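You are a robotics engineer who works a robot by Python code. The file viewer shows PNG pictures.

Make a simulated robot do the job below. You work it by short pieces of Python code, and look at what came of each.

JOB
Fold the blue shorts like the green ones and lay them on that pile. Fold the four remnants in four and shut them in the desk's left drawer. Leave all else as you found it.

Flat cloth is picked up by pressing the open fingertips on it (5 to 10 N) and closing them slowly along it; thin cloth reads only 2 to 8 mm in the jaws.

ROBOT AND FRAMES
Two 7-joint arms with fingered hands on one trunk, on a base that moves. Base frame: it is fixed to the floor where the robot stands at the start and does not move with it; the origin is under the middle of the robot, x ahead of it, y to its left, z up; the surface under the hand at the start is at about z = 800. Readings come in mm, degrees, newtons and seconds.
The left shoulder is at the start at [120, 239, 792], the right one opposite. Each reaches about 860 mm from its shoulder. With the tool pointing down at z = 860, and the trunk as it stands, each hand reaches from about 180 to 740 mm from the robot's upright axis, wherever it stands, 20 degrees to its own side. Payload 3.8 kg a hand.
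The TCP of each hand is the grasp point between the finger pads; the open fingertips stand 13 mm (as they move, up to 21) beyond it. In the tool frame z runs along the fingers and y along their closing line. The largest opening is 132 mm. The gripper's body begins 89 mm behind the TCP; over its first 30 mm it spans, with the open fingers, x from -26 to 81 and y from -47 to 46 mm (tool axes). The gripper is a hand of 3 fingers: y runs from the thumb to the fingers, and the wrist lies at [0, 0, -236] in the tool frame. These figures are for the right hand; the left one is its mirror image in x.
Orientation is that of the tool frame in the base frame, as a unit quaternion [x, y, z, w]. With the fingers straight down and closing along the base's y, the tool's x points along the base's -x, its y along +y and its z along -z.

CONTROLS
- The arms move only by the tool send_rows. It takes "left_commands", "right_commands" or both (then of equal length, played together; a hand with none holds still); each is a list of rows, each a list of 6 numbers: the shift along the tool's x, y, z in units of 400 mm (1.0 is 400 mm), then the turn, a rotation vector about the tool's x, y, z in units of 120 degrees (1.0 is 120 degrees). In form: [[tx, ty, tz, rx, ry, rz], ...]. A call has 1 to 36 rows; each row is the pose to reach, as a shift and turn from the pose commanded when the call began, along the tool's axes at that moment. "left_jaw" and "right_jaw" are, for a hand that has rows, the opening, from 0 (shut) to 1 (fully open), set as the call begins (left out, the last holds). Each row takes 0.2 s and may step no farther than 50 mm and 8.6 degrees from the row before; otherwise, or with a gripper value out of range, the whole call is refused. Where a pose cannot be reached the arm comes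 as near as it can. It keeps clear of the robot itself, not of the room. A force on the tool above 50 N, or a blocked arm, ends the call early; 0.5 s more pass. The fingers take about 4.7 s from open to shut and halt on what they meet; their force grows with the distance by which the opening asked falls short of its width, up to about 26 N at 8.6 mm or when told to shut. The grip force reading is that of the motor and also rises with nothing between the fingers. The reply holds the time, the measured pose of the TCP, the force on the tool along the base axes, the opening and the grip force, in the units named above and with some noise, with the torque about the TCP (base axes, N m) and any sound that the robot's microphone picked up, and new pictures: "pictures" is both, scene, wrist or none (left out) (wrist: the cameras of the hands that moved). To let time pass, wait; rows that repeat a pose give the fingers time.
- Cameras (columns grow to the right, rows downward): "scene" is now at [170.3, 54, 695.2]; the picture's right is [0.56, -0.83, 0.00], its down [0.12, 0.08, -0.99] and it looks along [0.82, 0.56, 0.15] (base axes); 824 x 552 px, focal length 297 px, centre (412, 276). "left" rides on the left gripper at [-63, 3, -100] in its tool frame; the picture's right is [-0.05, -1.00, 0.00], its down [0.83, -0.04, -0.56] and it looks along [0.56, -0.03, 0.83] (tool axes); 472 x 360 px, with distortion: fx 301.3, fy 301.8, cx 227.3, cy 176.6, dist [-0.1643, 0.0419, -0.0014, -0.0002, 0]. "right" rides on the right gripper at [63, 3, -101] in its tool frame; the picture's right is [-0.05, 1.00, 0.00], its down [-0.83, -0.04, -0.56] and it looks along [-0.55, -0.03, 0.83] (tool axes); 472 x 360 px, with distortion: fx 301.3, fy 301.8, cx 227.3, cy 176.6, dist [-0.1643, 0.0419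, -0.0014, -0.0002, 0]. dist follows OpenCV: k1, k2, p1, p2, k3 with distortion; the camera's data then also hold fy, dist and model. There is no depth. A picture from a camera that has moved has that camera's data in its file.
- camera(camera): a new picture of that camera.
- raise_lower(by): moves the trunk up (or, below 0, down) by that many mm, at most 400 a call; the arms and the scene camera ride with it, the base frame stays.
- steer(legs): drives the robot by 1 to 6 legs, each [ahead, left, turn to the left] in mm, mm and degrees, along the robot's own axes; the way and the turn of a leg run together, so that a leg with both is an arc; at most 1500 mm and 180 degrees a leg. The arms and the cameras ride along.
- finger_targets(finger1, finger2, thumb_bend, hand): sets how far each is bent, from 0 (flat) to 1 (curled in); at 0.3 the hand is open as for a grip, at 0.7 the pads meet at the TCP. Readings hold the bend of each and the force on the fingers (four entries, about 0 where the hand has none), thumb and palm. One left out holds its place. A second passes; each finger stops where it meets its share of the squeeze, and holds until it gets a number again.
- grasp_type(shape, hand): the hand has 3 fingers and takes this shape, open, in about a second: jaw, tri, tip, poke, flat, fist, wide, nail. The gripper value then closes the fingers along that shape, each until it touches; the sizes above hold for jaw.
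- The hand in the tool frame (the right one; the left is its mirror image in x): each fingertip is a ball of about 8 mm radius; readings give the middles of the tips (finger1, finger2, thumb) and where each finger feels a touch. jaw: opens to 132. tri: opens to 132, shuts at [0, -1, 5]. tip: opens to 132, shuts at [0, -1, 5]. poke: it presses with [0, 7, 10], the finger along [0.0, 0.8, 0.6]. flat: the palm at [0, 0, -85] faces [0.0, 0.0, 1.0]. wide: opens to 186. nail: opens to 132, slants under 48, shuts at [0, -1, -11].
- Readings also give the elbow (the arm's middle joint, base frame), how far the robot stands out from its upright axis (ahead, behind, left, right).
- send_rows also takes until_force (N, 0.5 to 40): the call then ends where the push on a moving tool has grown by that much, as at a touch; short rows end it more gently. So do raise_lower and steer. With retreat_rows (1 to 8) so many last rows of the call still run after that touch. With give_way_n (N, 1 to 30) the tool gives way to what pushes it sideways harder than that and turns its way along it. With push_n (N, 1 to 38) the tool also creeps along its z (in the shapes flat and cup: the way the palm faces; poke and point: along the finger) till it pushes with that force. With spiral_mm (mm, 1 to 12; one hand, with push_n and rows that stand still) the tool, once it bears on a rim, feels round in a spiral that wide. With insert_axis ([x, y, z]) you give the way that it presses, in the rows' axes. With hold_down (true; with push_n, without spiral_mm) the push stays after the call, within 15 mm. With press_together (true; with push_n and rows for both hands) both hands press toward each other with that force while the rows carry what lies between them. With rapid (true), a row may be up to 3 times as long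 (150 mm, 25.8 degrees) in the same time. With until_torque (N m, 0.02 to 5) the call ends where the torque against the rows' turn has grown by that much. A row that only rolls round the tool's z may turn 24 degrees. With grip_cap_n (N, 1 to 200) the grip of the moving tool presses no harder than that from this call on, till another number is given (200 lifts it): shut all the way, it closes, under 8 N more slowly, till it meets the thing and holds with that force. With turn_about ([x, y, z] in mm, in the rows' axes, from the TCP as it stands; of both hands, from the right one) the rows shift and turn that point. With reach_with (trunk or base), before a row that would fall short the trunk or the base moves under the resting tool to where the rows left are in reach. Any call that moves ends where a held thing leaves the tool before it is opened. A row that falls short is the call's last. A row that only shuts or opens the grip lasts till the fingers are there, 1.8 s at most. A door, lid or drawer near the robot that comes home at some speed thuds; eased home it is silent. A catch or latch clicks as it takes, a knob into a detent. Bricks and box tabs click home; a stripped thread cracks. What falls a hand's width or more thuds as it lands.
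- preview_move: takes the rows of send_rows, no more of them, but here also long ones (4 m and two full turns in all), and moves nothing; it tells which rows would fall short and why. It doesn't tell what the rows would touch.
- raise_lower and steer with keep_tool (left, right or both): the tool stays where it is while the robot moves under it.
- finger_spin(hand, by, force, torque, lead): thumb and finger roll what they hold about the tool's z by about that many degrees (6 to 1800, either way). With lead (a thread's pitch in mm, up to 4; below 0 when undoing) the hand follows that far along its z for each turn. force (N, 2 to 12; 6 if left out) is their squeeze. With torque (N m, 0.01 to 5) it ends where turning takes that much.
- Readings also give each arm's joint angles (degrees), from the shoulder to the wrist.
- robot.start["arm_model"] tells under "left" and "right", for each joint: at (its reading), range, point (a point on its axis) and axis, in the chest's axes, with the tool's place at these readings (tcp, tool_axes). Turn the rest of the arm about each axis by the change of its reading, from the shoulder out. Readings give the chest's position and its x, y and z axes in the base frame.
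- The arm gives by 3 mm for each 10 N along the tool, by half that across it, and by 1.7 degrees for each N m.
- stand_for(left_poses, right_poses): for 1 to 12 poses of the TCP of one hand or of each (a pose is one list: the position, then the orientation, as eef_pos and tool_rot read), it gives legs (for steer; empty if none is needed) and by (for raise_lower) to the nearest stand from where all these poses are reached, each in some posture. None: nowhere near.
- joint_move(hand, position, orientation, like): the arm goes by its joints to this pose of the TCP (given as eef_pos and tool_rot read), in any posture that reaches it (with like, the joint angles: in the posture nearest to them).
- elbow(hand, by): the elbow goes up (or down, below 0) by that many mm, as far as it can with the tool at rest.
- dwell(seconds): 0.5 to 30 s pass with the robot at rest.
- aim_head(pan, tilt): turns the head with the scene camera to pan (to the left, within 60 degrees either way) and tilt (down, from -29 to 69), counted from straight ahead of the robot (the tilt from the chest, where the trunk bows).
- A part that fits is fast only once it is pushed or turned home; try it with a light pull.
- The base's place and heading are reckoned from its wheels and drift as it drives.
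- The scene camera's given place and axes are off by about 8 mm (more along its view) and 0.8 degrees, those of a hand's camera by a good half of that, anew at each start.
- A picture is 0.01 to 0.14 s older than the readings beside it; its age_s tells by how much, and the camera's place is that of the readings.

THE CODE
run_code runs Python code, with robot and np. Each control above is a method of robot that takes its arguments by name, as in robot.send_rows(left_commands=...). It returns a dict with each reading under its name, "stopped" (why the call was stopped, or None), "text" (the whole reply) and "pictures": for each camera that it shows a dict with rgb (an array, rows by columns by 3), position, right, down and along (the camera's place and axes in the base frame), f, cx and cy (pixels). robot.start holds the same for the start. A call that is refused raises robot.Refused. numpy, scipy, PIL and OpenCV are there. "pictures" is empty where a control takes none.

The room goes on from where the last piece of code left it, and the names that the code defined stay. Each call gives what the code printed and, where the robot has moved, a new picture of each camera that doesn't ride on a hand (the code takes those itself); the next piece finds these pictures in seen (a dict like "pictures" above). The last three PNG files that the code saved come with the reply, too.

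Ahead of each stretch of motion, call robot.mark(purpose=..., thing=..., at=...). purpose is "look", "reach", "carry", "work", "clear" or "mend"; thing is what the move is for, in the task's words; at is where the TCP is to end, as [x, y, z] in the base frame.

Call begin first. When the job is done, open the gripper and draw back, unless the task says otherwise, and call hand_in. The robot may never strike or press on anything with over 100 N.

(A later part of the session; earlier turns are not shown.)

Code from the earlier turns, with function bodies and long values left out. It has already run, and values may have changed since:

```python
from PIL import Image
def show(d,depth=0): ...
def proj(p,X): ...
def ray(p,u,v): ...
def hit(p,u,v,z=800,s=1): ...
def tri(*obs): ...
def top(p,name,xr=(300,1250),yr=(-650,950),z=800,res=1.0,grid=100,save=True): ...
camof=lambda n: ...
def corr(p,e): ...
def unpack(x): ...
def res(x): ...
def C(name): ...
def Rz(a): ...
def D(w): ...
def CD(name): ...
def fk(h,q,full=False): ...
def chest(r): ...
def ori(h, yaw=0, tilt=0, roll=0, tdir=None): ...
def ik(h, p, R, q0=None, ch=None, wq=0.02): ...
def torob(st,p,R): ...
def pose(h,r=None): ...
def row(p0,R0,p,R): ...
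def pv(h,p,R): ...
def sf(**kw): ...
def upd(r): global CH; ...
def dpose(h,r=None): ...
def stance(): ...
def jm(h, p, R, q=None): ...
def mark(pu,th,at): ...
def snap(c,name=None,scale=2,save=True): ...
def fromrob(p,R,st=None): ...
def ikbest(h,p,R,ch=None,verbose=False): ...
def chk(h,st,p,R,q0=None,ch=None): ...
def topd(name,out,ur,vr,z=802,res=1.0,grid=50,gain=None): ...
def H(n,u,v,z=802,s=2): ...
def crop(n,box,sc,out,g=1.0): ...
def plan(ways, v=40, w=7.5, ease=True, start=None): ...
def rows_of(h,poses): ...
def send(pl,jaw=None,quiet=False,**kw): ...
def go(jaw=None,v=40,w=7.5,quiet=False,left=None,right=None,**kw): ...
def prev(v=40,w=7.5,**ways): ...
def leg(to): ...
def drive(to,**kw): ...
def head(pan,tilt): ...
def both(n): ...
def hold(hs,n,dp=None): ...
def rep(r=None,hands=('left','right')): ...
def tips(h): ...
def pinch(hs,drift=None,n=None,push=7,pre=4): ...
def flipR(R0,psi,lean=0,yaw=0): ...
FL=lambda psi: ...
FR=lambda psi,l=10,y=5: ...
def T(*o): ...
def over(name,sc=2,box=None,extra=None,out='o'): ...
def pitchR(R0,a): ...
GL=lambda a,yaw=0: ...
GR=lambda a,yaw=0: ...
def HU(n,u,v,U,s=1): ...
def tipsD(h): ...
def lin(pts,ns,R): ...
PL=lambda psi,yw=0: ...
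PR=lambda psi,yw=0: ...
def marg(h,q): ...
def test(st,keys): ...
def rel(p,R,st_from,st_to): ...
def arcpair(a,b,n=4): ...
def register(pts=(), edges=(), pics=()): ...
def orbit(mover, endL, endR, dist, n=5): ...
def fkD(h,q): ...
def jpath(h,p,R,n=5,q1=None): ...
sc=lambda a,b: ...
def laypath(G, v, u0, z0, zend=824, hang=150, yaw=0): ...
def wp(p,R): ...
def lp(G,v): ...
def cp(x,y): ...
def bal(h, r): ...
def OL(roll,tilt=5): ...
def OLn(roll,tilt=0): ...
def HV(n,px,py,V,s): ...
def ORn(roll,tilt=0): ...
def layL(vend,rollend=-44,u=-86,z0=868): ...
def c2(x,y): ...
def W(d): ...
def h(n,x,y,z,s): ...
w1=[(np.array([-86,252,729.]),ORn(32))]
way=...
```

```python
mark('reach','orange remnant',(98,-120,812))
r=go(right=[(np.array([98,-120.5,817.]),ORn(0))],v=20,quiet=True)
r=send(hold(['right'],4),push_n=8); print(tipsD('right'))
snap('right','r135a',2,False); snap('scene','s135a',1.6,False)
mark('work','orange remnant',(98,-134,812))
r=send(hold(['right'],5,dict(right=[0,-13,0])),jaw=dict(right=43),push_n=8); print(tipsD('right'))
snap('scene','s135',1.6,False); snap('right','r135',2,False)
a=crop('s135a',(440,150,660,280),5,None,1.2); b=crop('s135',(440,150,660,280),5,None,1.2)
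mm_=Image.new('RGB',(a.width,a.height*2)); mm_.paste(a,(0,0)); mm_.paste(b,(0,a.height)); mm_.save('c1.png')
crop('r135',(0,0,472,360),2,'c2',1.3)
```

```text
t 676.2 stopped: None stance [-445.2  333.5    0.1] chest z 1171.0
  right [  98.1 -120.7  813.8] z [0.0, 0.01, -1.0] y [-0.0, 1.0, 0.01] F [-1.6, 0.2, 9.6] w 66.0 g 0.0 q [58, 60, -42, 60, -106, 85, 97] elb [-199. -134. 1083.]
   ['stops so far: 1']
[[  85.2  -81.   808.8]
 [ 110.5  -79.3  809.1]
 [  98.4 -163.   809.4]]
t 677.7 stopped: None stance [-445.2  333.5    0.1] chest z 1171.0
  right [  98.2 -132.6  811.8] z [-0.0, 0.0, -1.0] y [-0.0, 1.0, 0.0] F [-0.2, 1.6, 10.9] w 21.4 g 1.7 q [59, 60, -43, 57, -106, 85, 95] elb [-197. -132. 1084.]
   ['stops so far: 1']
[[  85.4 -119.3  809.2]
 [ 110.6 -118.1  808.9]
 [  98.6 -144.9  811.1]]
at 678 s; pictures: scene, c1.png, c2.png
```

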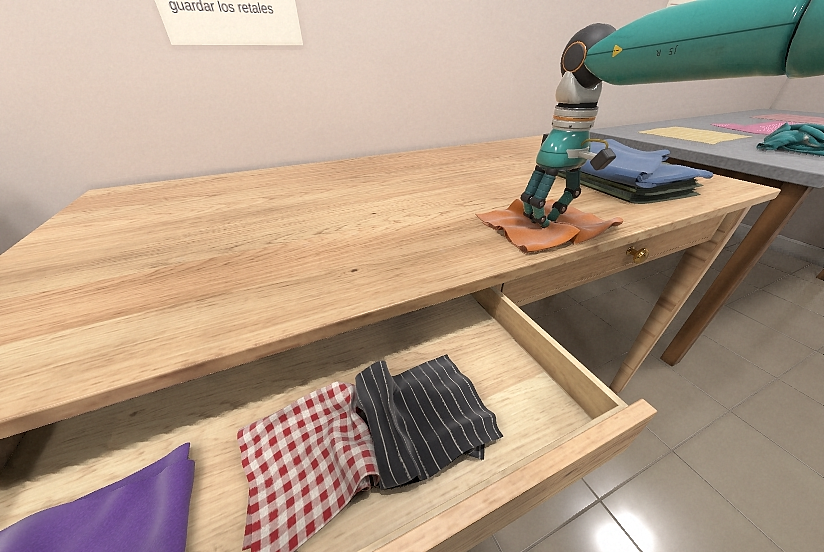

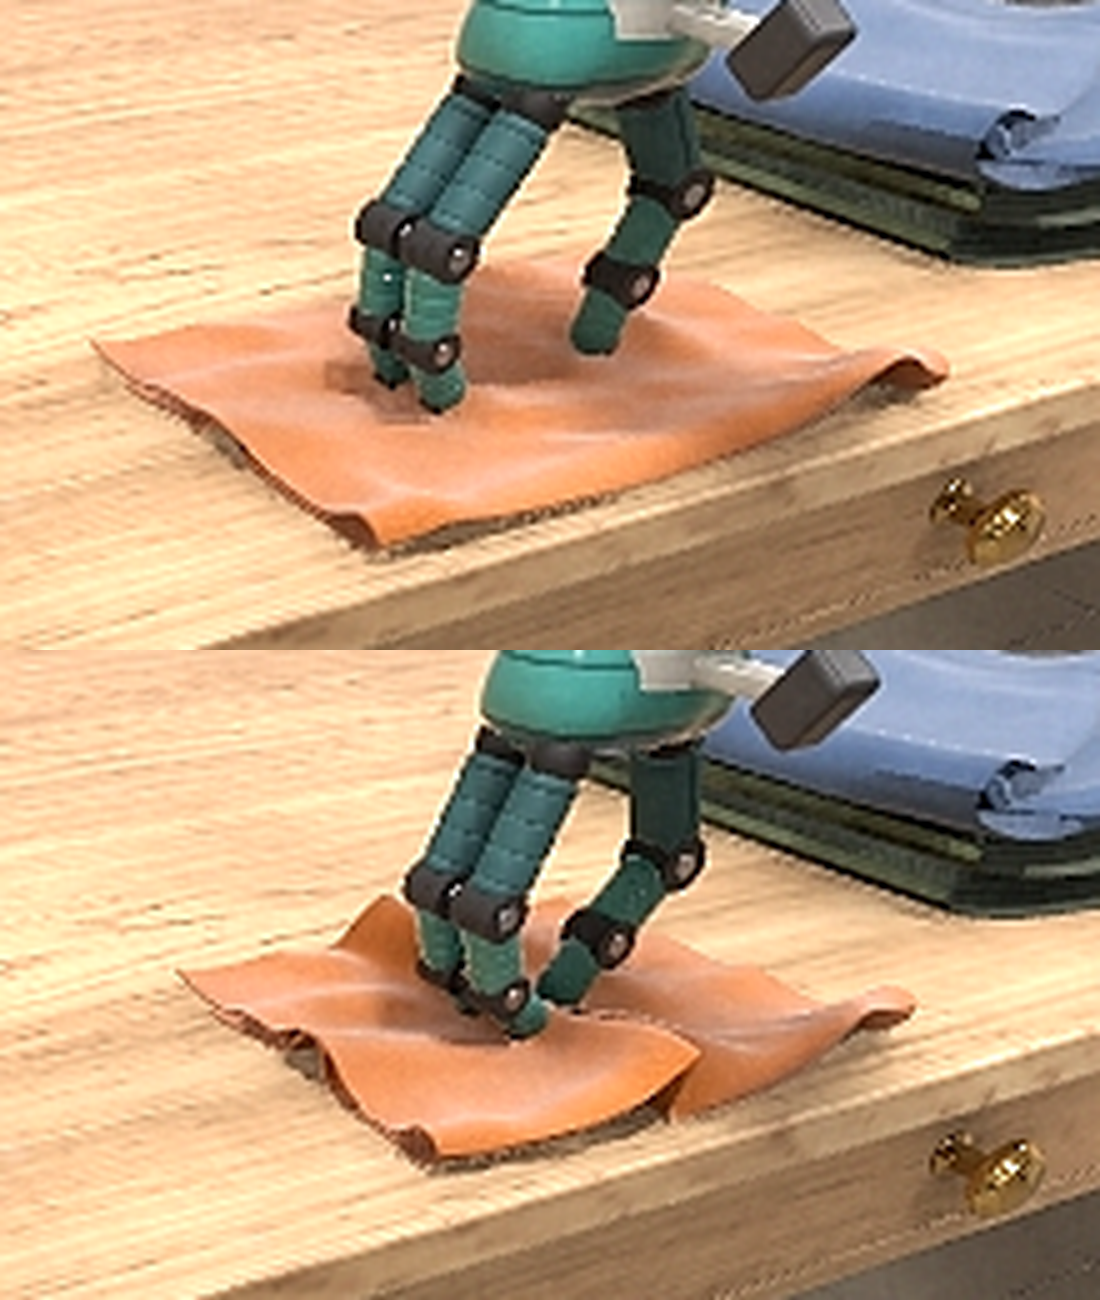

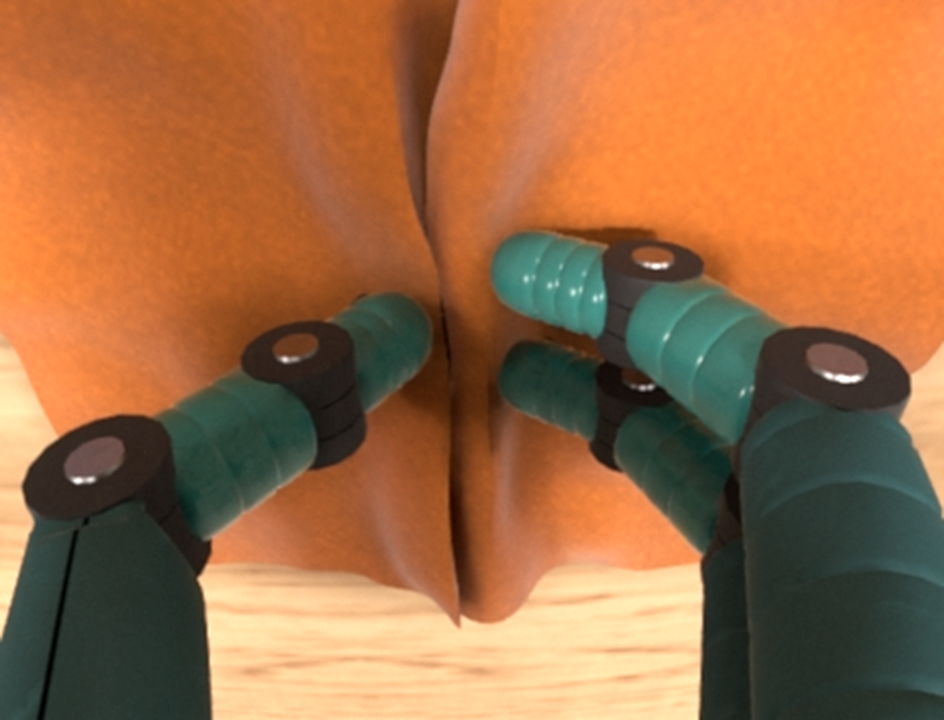

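```python
mark('mend','orange remnant',(98,-124,813))
r=send(hold(['right'],8,dict(right=[0,8,0])),jaw=dict(right=56),push_n=4); print(tipsD('right'))
snap('scene','s136',1.6,False); snap('right','r136',2,False)
crop('s136',(440,150,660,280),5,'c1',1.2)
crop('r136',(0,0,472,360),2,'c2',1.3)
```

```text
t 679.9 stopped: None stance [-445.2  333.5    0.1] chest z 1170.9
  right [  98.2 -125.6  813. ] z [-0.01, 0.0, -1.0] y [-0.0, 1.0, 0.0] F [-0.1, 0.9, 5.1] w 32.0 g 1.1 q [59, 60, -43, 59, -106, 85, 97] elb [-198. -132. 1084.]
   ['stops so far: 1']
[[  86.  -104.3  809. ]
 [ 109.5 -105.1  809.1]
 [  98.8 -147.7  810.7]]
at 680 s; pictures: scene, c1.png, c2.png
```

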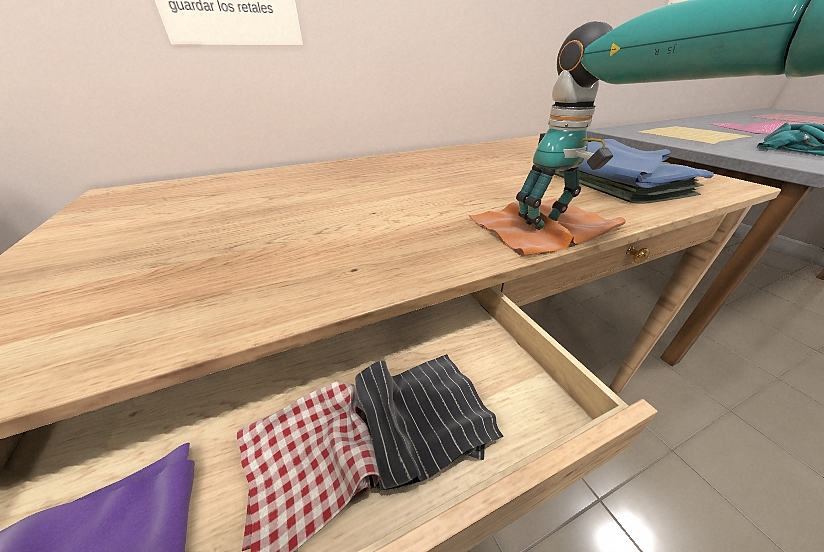

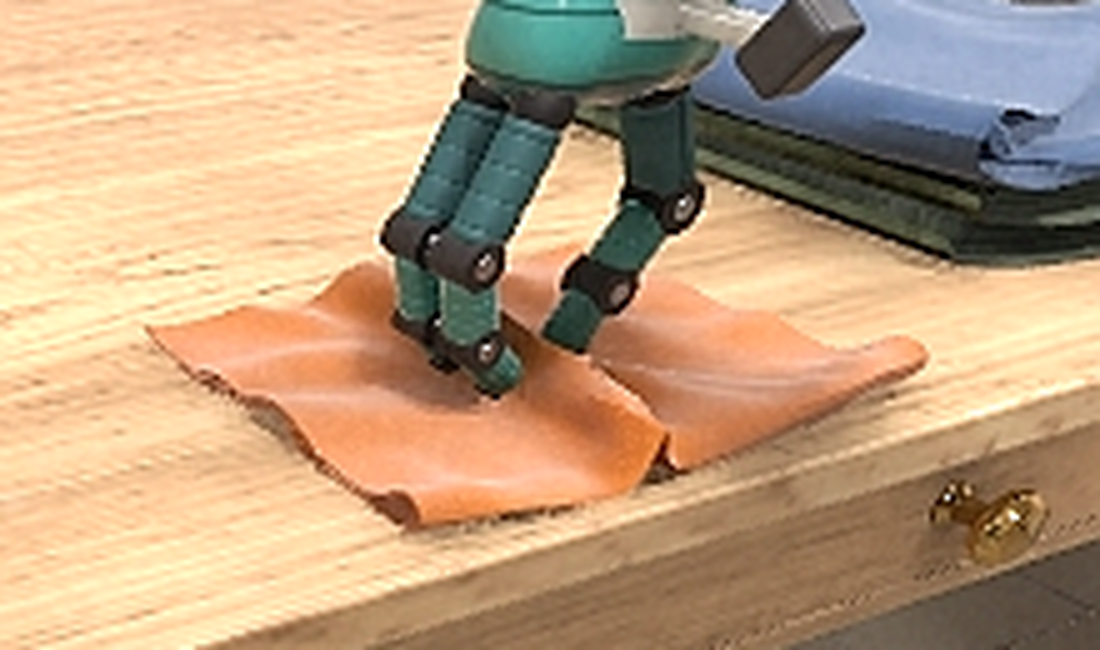

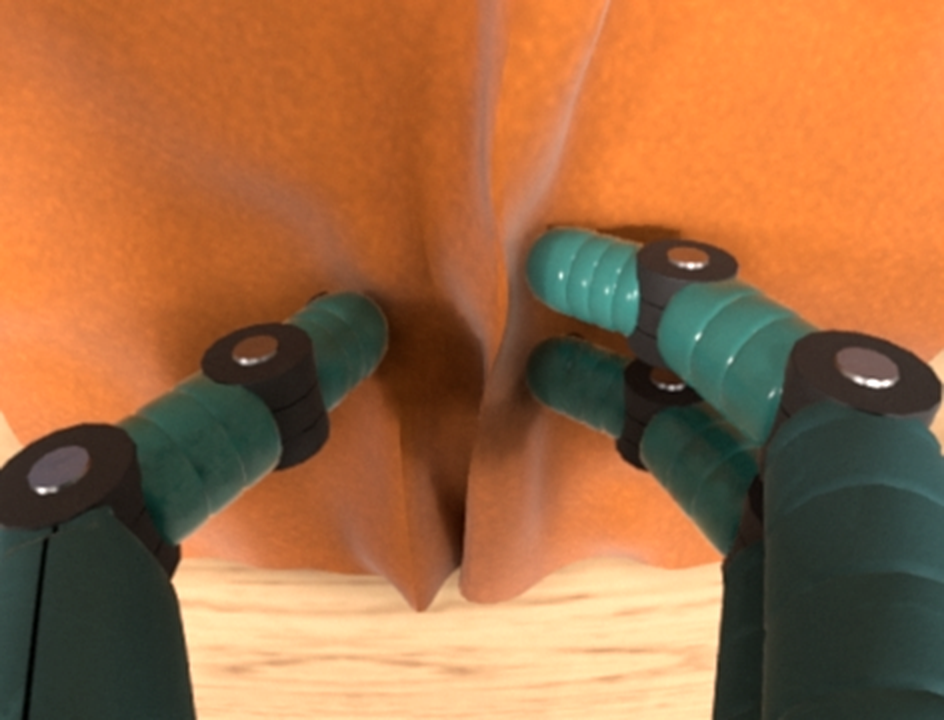

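```python
r=send(hold(['right'],8,dict(right=[0,4,0])),jaw=dict(right=76),push_n=3.5); print(tipsD('right'))
snap('scene','s137',1.6,False); snap('right','r137',2,False)
crop('s137',(440,150,660,280),5,'c1',1.2)
crop('r137',(0,0,472,360),2,'c2',1.3)
```

```text
t 682.4 stopped: None stance [-445.2  333.5    0.1] chest z 1170.9
  right [  98.3 -121.6  813.6] z [-0.01, 0.0, -1.0] y [-0.0, 1.0, 0.0] F [-0.5, 0.8, 5.8] w 40.8 g 0.7 q [59, 60, -43, 59, -106, 85, 97] elb [-196. -132. 1083.]
   ['stops so far: 1']
[[  86.1  -93.7  809.2]
 [ 111.2  -93.5  808.8]
 [  99.  -150.1  809.5]]
at 682 s; pictures: scene, c1.png, c2.png
```

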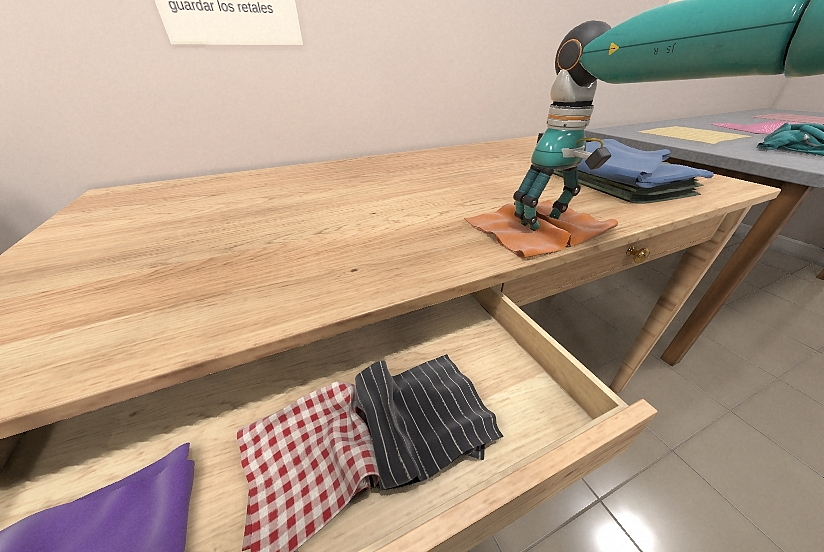

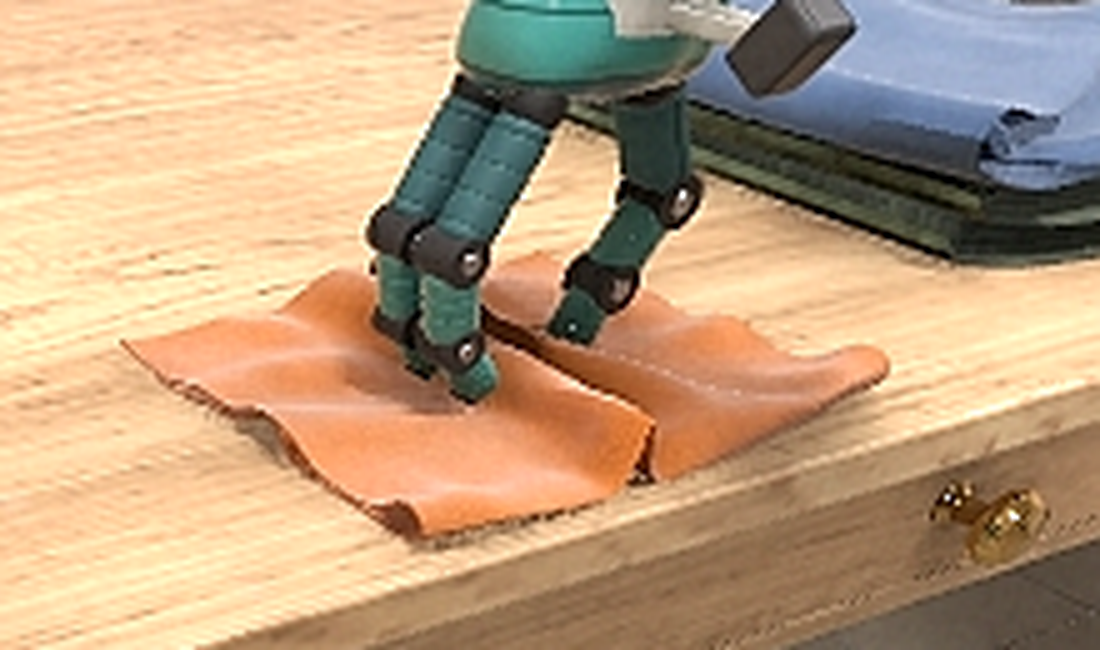

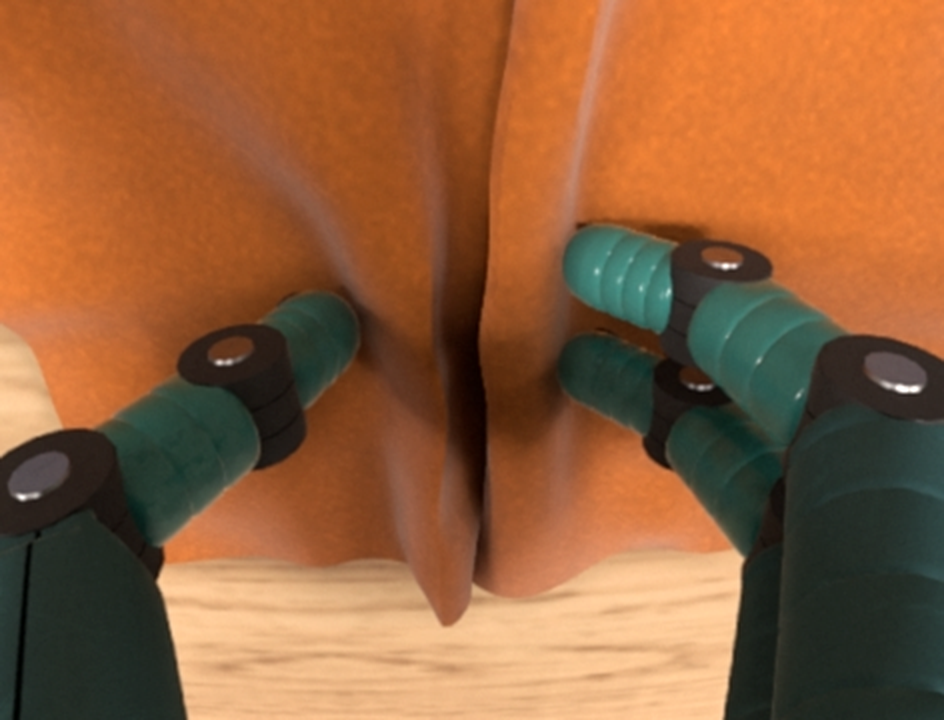

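```python
r=send(hold(['right'],10,dict(right=[0,-6,0])),jaw=dict(right=112),push_n=4); print(tipsD('right'))
snap('scene','s138',1.6,False); snap('right','r138',2,False)
crop('s138',(440,150,660,280),5,'c1',1.2)
crop('r138',(0,0,472,360),2,'c2',1.3)
```

```text
t 685.7 stopped: None stance [-445.2  333.5    0.1] chest z 1170.8
  right [  98.  -127.2  813.7] z [-0.01, 0.0, -1.0] y [-0.0, 1.0, 0.0] F [0.0, 1.0, 3.5] w 98.6 g 0.9 q [59, 60, -43, 58, -106, 85, 96] elb [-197. -132. 1084.]
   ['stops so far: 1']
[[  85.8  -70.8  809. ]
 [ 110.4  -68.5  807.7]
 [  98.6 -182.9  809.7]]
at 686 s; pictures: scene, c1.png, c2.png
```

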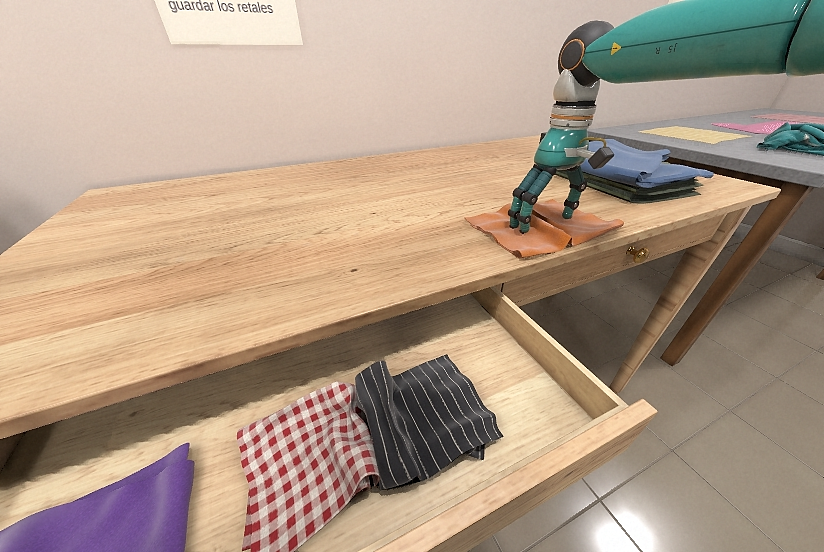

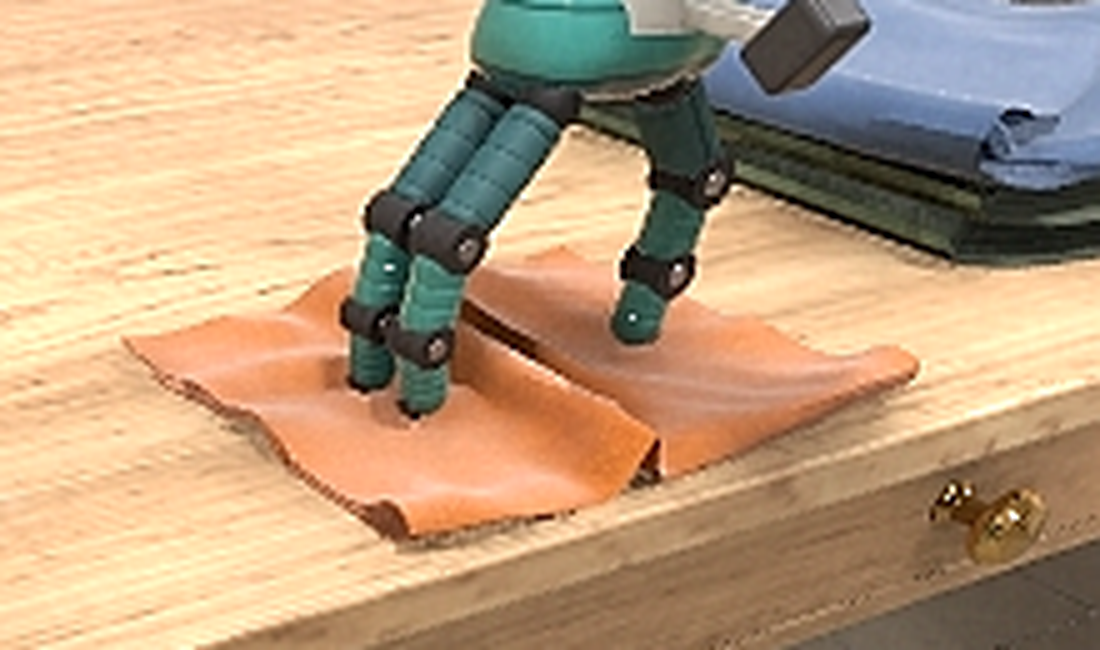

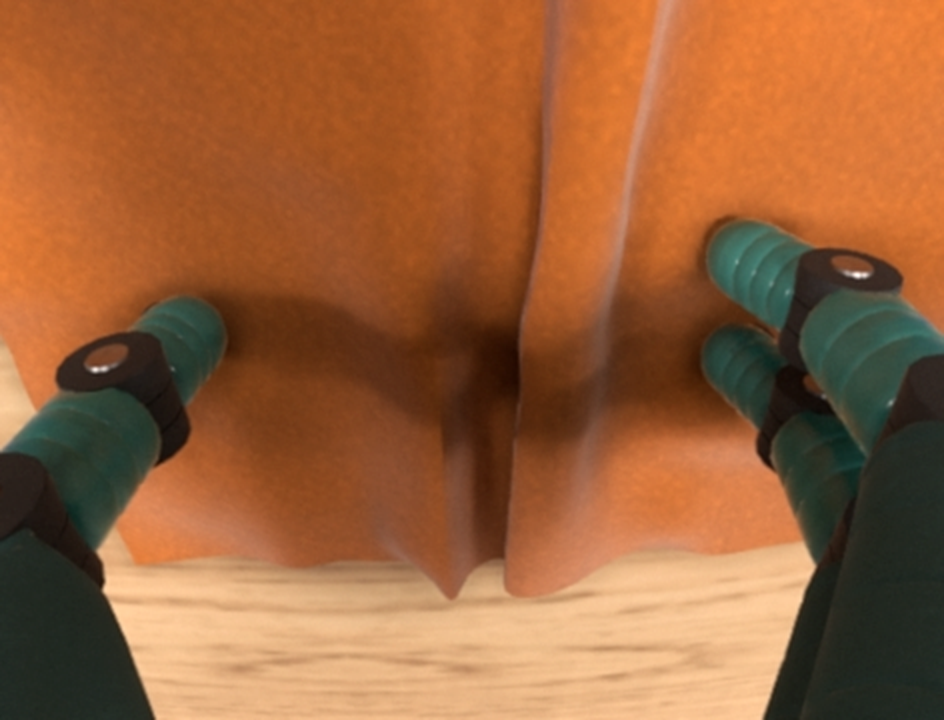

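```python
topd('r138','t3',(20,220),(-280,20),z=804,res=0.3)
for n in ['s135a','s138']:
    pts={'s135a':dict(FL=(93,340),NL=(378,545),NR=(945,372),FR=(510,262)),'s138':dict(FL=(123,340),NL=(408,538),NR=(917,370),FR=(565,247))}[n]
    print(n,{k:np.round(H(n,440+x/5,150+y/5,804,1)[:2]).tolist() for k,(x,y) in pts.items()})
for z in (815,825): print(z,[np.round(H('r138',x,y,z,2)[:2]).tolist() for x,y in [(545,60),(522,320),(510,585),(452,598)]])
print([np.round(H('r138',x,y,804,2)[:2]).tolist() for x,y in [(645,80),(605,320),(620,552),(135,560),(35,405),(0,345)]])
```

```text
s135a {'FL': [188.0, -0.0], 'NL': [23.0, 2.0], 'NR': [26.0, -260.0], 'FR': [177.0, -200.0]}
s138 {'FL': [182.0, -10.0], 'NL': [22.0, -8.0], 'NR': [32.0, -252.0], 'FR': [179.0, -232.0]}
815 [[47.0, -109.0], [93.0, -113.0], [175.0, -115.0], [180.0, -131.0]]
825 [[46.0, -111.0], [87.0, -114.0], [161.0, -116.0], [165.0, -130.0]]
[[52.0, -90.0], [100.0, -94.0], [178.0, -82.0], [176.0, -227.0], [116.0, -232.0], [98.0, -233.0]]
at 686 s; pictures: t3.png
```

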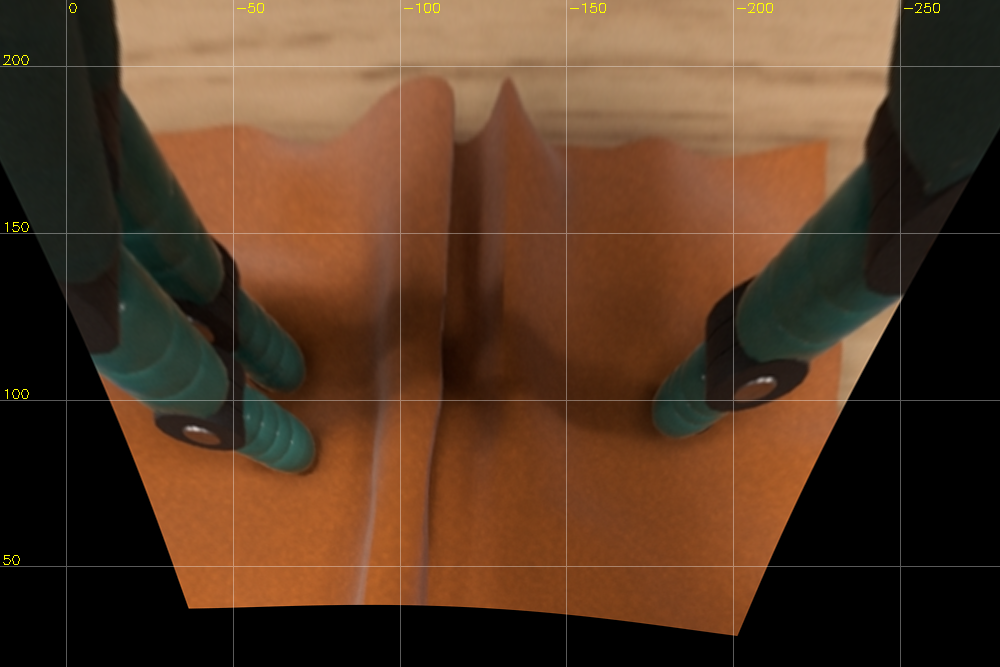

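```python
mark('reach','orange remnant',(98,-114,812))
r=go(right=[(np.array([98,-125,827.]),ORn(0))],v=8,quiet=True)
r=send({'right':lin([dpose('right')[0],[98,-114.5,827]],[12],ORn(0))},jaw=dict(right=34),quiet=True)
r=go(right=[(np.array([98,-114.5,817.]),ORn(0))],v=8,quiet=True)
print(tipsD('right'))
r=send(hold(['right'],4),push_n=7); print(tipsD('right'))
snap('right','r139a',2,False)
mark('work','orange remnant',(98,-122,812))
r=send(hold(['right'],7,dict(right=[0,-8,0])),jaw=dict(right=0),push_n=7); print(tipsD('right'))
snap('scene','s139',1.6,False); snap('right','r139',2,False)
crop('s139',(440,150,660,280),5,'c1',1.2)
crop('r139a',(0,0,472,360),2,'c3',1.3)
crop('r139',(0,0,472,360),2,'c2',1.3)
```

```text
[[  86.4  -90.2  811.7]
 [ 110.5  -89.   812.6]
 [  98.3 -140.3  812.4]]
t 691.5 stopped: None stance [-445.2  333.5    0.1] chest z 1170.9
  right [  98.  -114.6  814.1] z [0.0, -0.0, -1.0] y [-0.0, 1.0, -0.0] F [-1.8, 0.1, 10.3] w 33.3 g 0.1 q [58, 60, -43, 61, -106, 85, 99] elb [-199. -133. 1083.]
   ['stops so far: 1']
[[  86.3  -90.5  808.9]
 [ 110.4  -89.3  809.8]
 [  98.3 -140.7  809.5]]
t 693.4 stopped: None stance [-445.1  333.5    0.1] chest z 1170.9
  right [  98.9 -120.5  814.9] z [0.01, 0.0, -1.0] y [-0.0, 1.0, 0.0] F [0.8, 2.1, 7.1] w 1.7 g 14.3 q [59, 60, -43, 60, -106, 85, 98] elb [-198. -134. 1084.]
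   ['stops so far: 1']
[[  87.3 -115.4  809.2]
 [ 111.2 -109.8  809.3]
 [  98.2 -134.7  810. ]]
at 694 s; pictures: scene, c1.png, c3.png, c2.png
```

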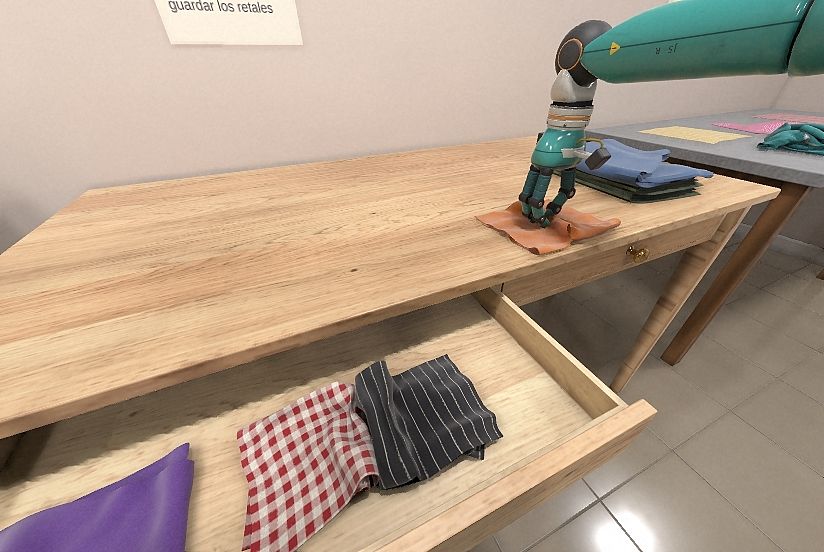

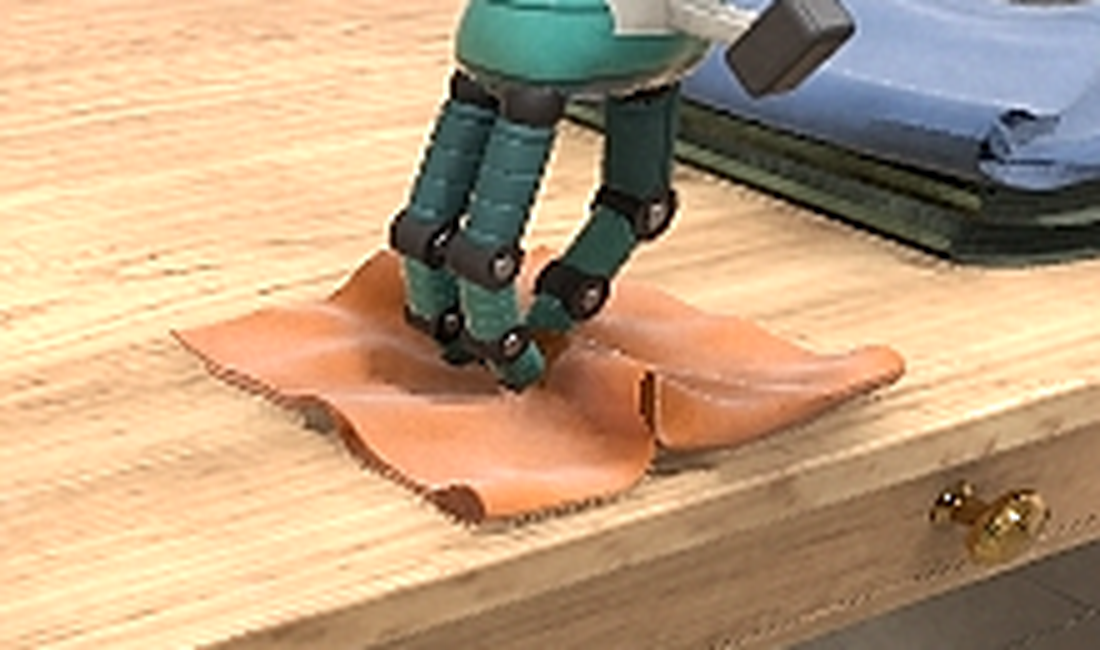

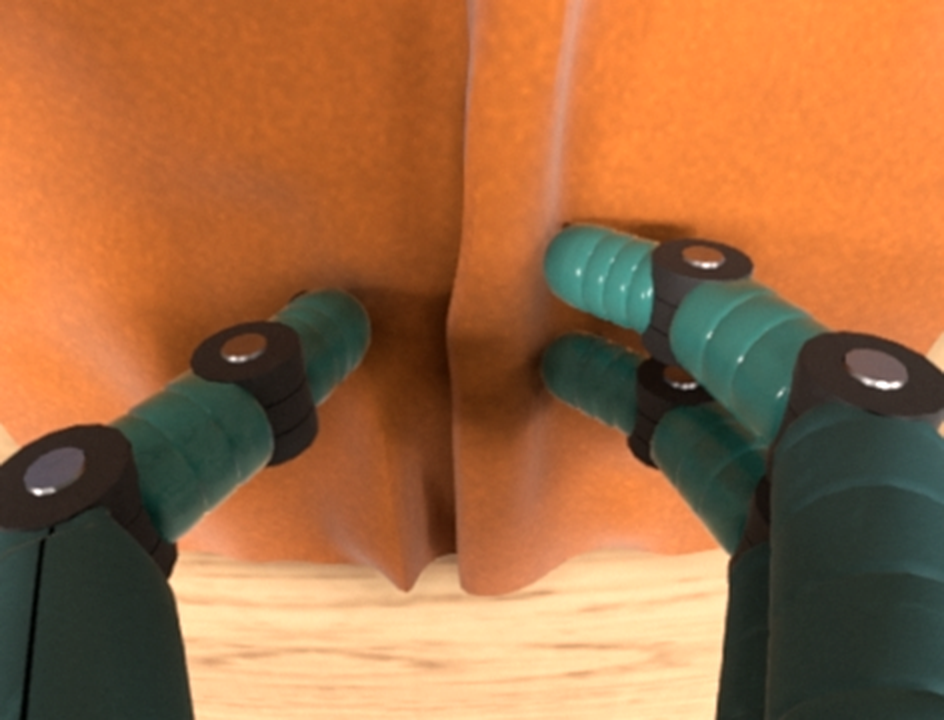

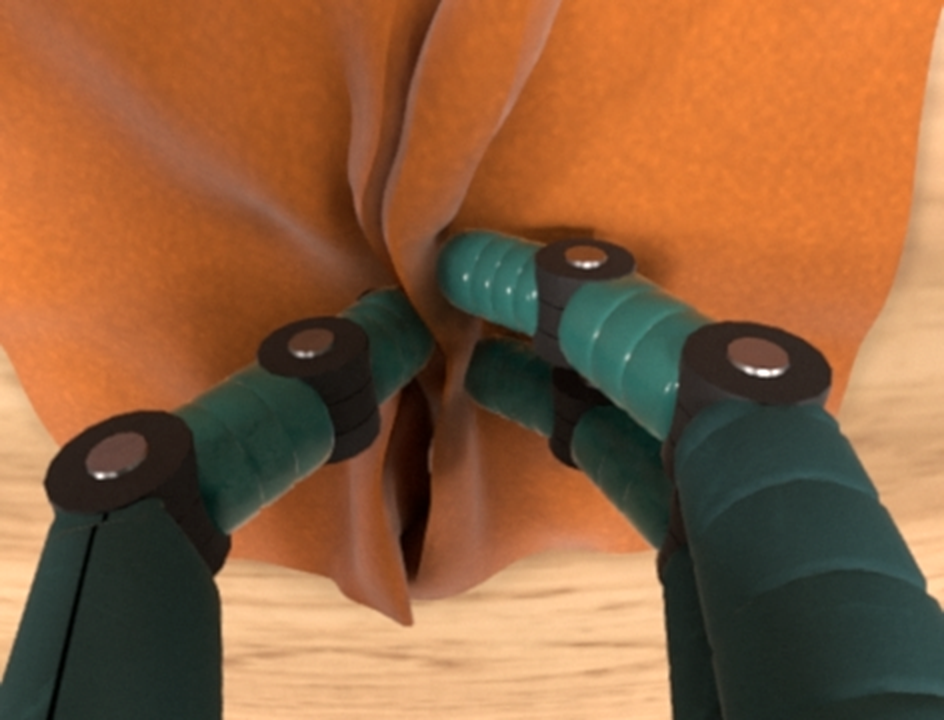

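```python
r=send(hold(['right'],3),jaw=dict(right=0),push_n=6); print(tipsD('right'))
p0=dpose('right')[0]
mark('carry','orange remnant',(85,-115,965))
r=go(right=[(p0+[0,0,30],ORn(0))],v=8); print(tipsD('right'))
snap('right','r140a',2,False)
if r['right_finger_force']>15:
    r=go(right=[(np.array([96,-120,900.]),ORn(0)),(np.array([85,-115,965.]),ORn(0))],v=20); print(tipsD('right'))
snap('scene','s140',1.6,False); snap('right','r140',2,False)
crop('s140',(450,60,670,280),4.5,'c1',1.2)
crop('r140',(0,0,472,360),2,'c2',1.3)
```

```text
t 694.6 stopped: None stance [-445.2  333.5    0.1] chest z 1170.8
  right [  98.7 -121.   814. ] z [0.0, 0.0, -1.0] y [-0.0, 1.0, 0.0] F [-0.1, 1.7, 5.4] w 3.4 g 26.0 q [59, 60, -43, 60, -106, 85, 98] elb [-198. -134. 1084.]
   ['stops so far: 1']
[[  86.9 -117.6  809.4]
 [ 109.7 -113.3  809. ]
 [  98.3 -133.7  810.7]]
t 696.0 stopped: None stance [-445.2  333.5    0.1] chest z 1170.7
  right [  98.5 -121.7  840.8] z [0.0, 0.0, -1.0] y [-0.0, 1.0, 0.0] F [0.1, 0.3, -0.7] w 3.4 g 26.7 q [60, 62, -42, 63, -105, 88, 99] elb [-200. -139. 1096.]
   ['stops so far: 1']
[[  86.7 -118.3  836.2]
 [ 109.5 -114.   835.8]
 [  98.1 -134.4  837.5]]
t 698.2 stopped: None stance [-445.2  333.5    0.1] chest z 1170.7
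  right [  85.2 -115.3  964.9] z [-0.01, 0.0, -1.0] y [0.0, 1.0, 0.0] F [-0.1, 0.0, -0.6] w 3.4 g 25.6 q [68, 70, -39, 71, -100, 101, 104] elb [-205. -156. 1151.]
   ['stops so far: 1']
[[  73.3 -111.9  960.4]
 [  96.1 -107.6  959.8]
 [  84.7 -128.   961.6]]
at 699 s; pictures: scene, c1.png, c2.png
```

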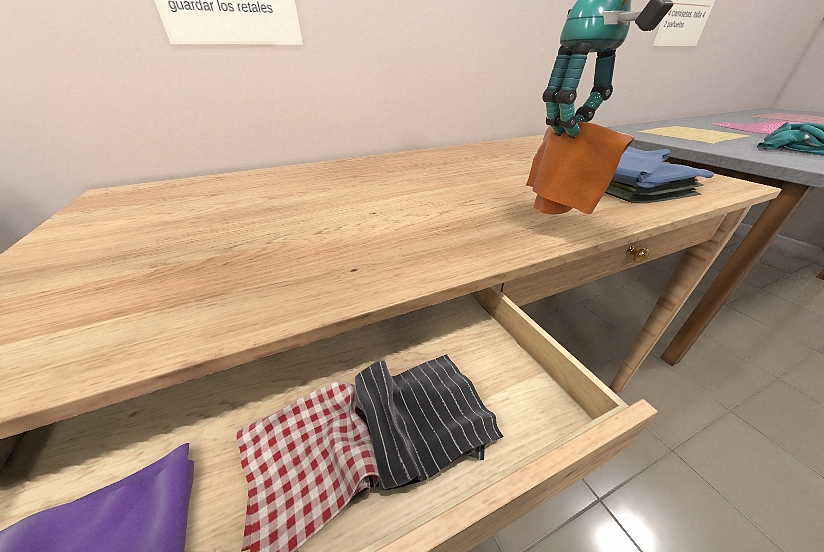

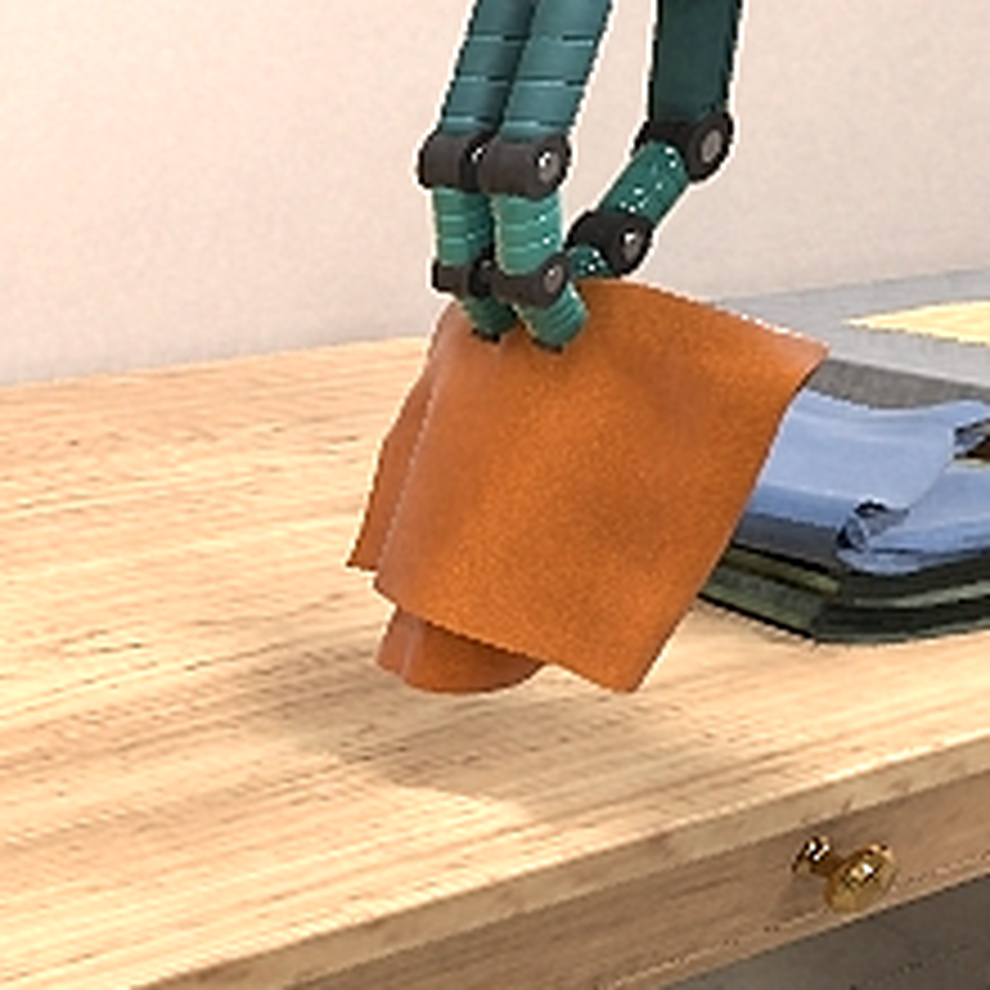

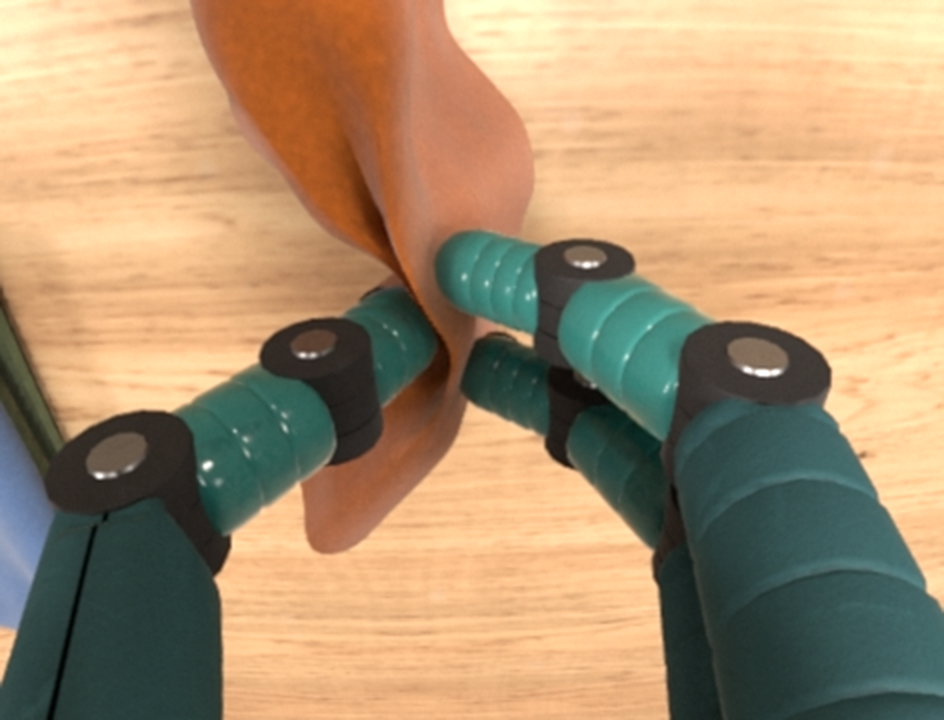

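```python
way=[(np.array([10,-30,972.]),ORn(0)),(np.array([-80,75,950.]),ORn(0)),(np.array([-86,88,868.]),ORn(0))]
o=prev(right=way,v=26)
if 'every row' in o['text'][:60]:
    mark('carry','orange remnant',(-86,88,868))
    r=go(right=way,v=26); print(tipsD('right'))
    snap('scene','s141',1.6,False); snap('right','r141',2,False)
    crop('s141',(400,150,760,480),3,'c1',1.2)
    crop('r141',(0,0,472,360),2,'c2',1.3)
```

```text
15 rows: ['every row is in reach']
t 703.9 stopped: None stance [-445.2  333.5    0.1] chest z 1170.8
  right [-86.4  87.1 868. ] z [-0.0, -0.0, -1.0] y [-0.0, 1.0, -0.0] F [0.2, 0.3, -0.5] w 3.1 g 25.8 q [50, 68, -43, 126, -105, 95, 154] elb [-240. -167. 1087.]
   ['stops so far: 1']
[[-98.2  90.5 863.4]
 [-75.4  94.8 862.9]
 [-86.8  74.4 864.7]]
at 704 s; pictures: scene, c1.png, c2.png
```

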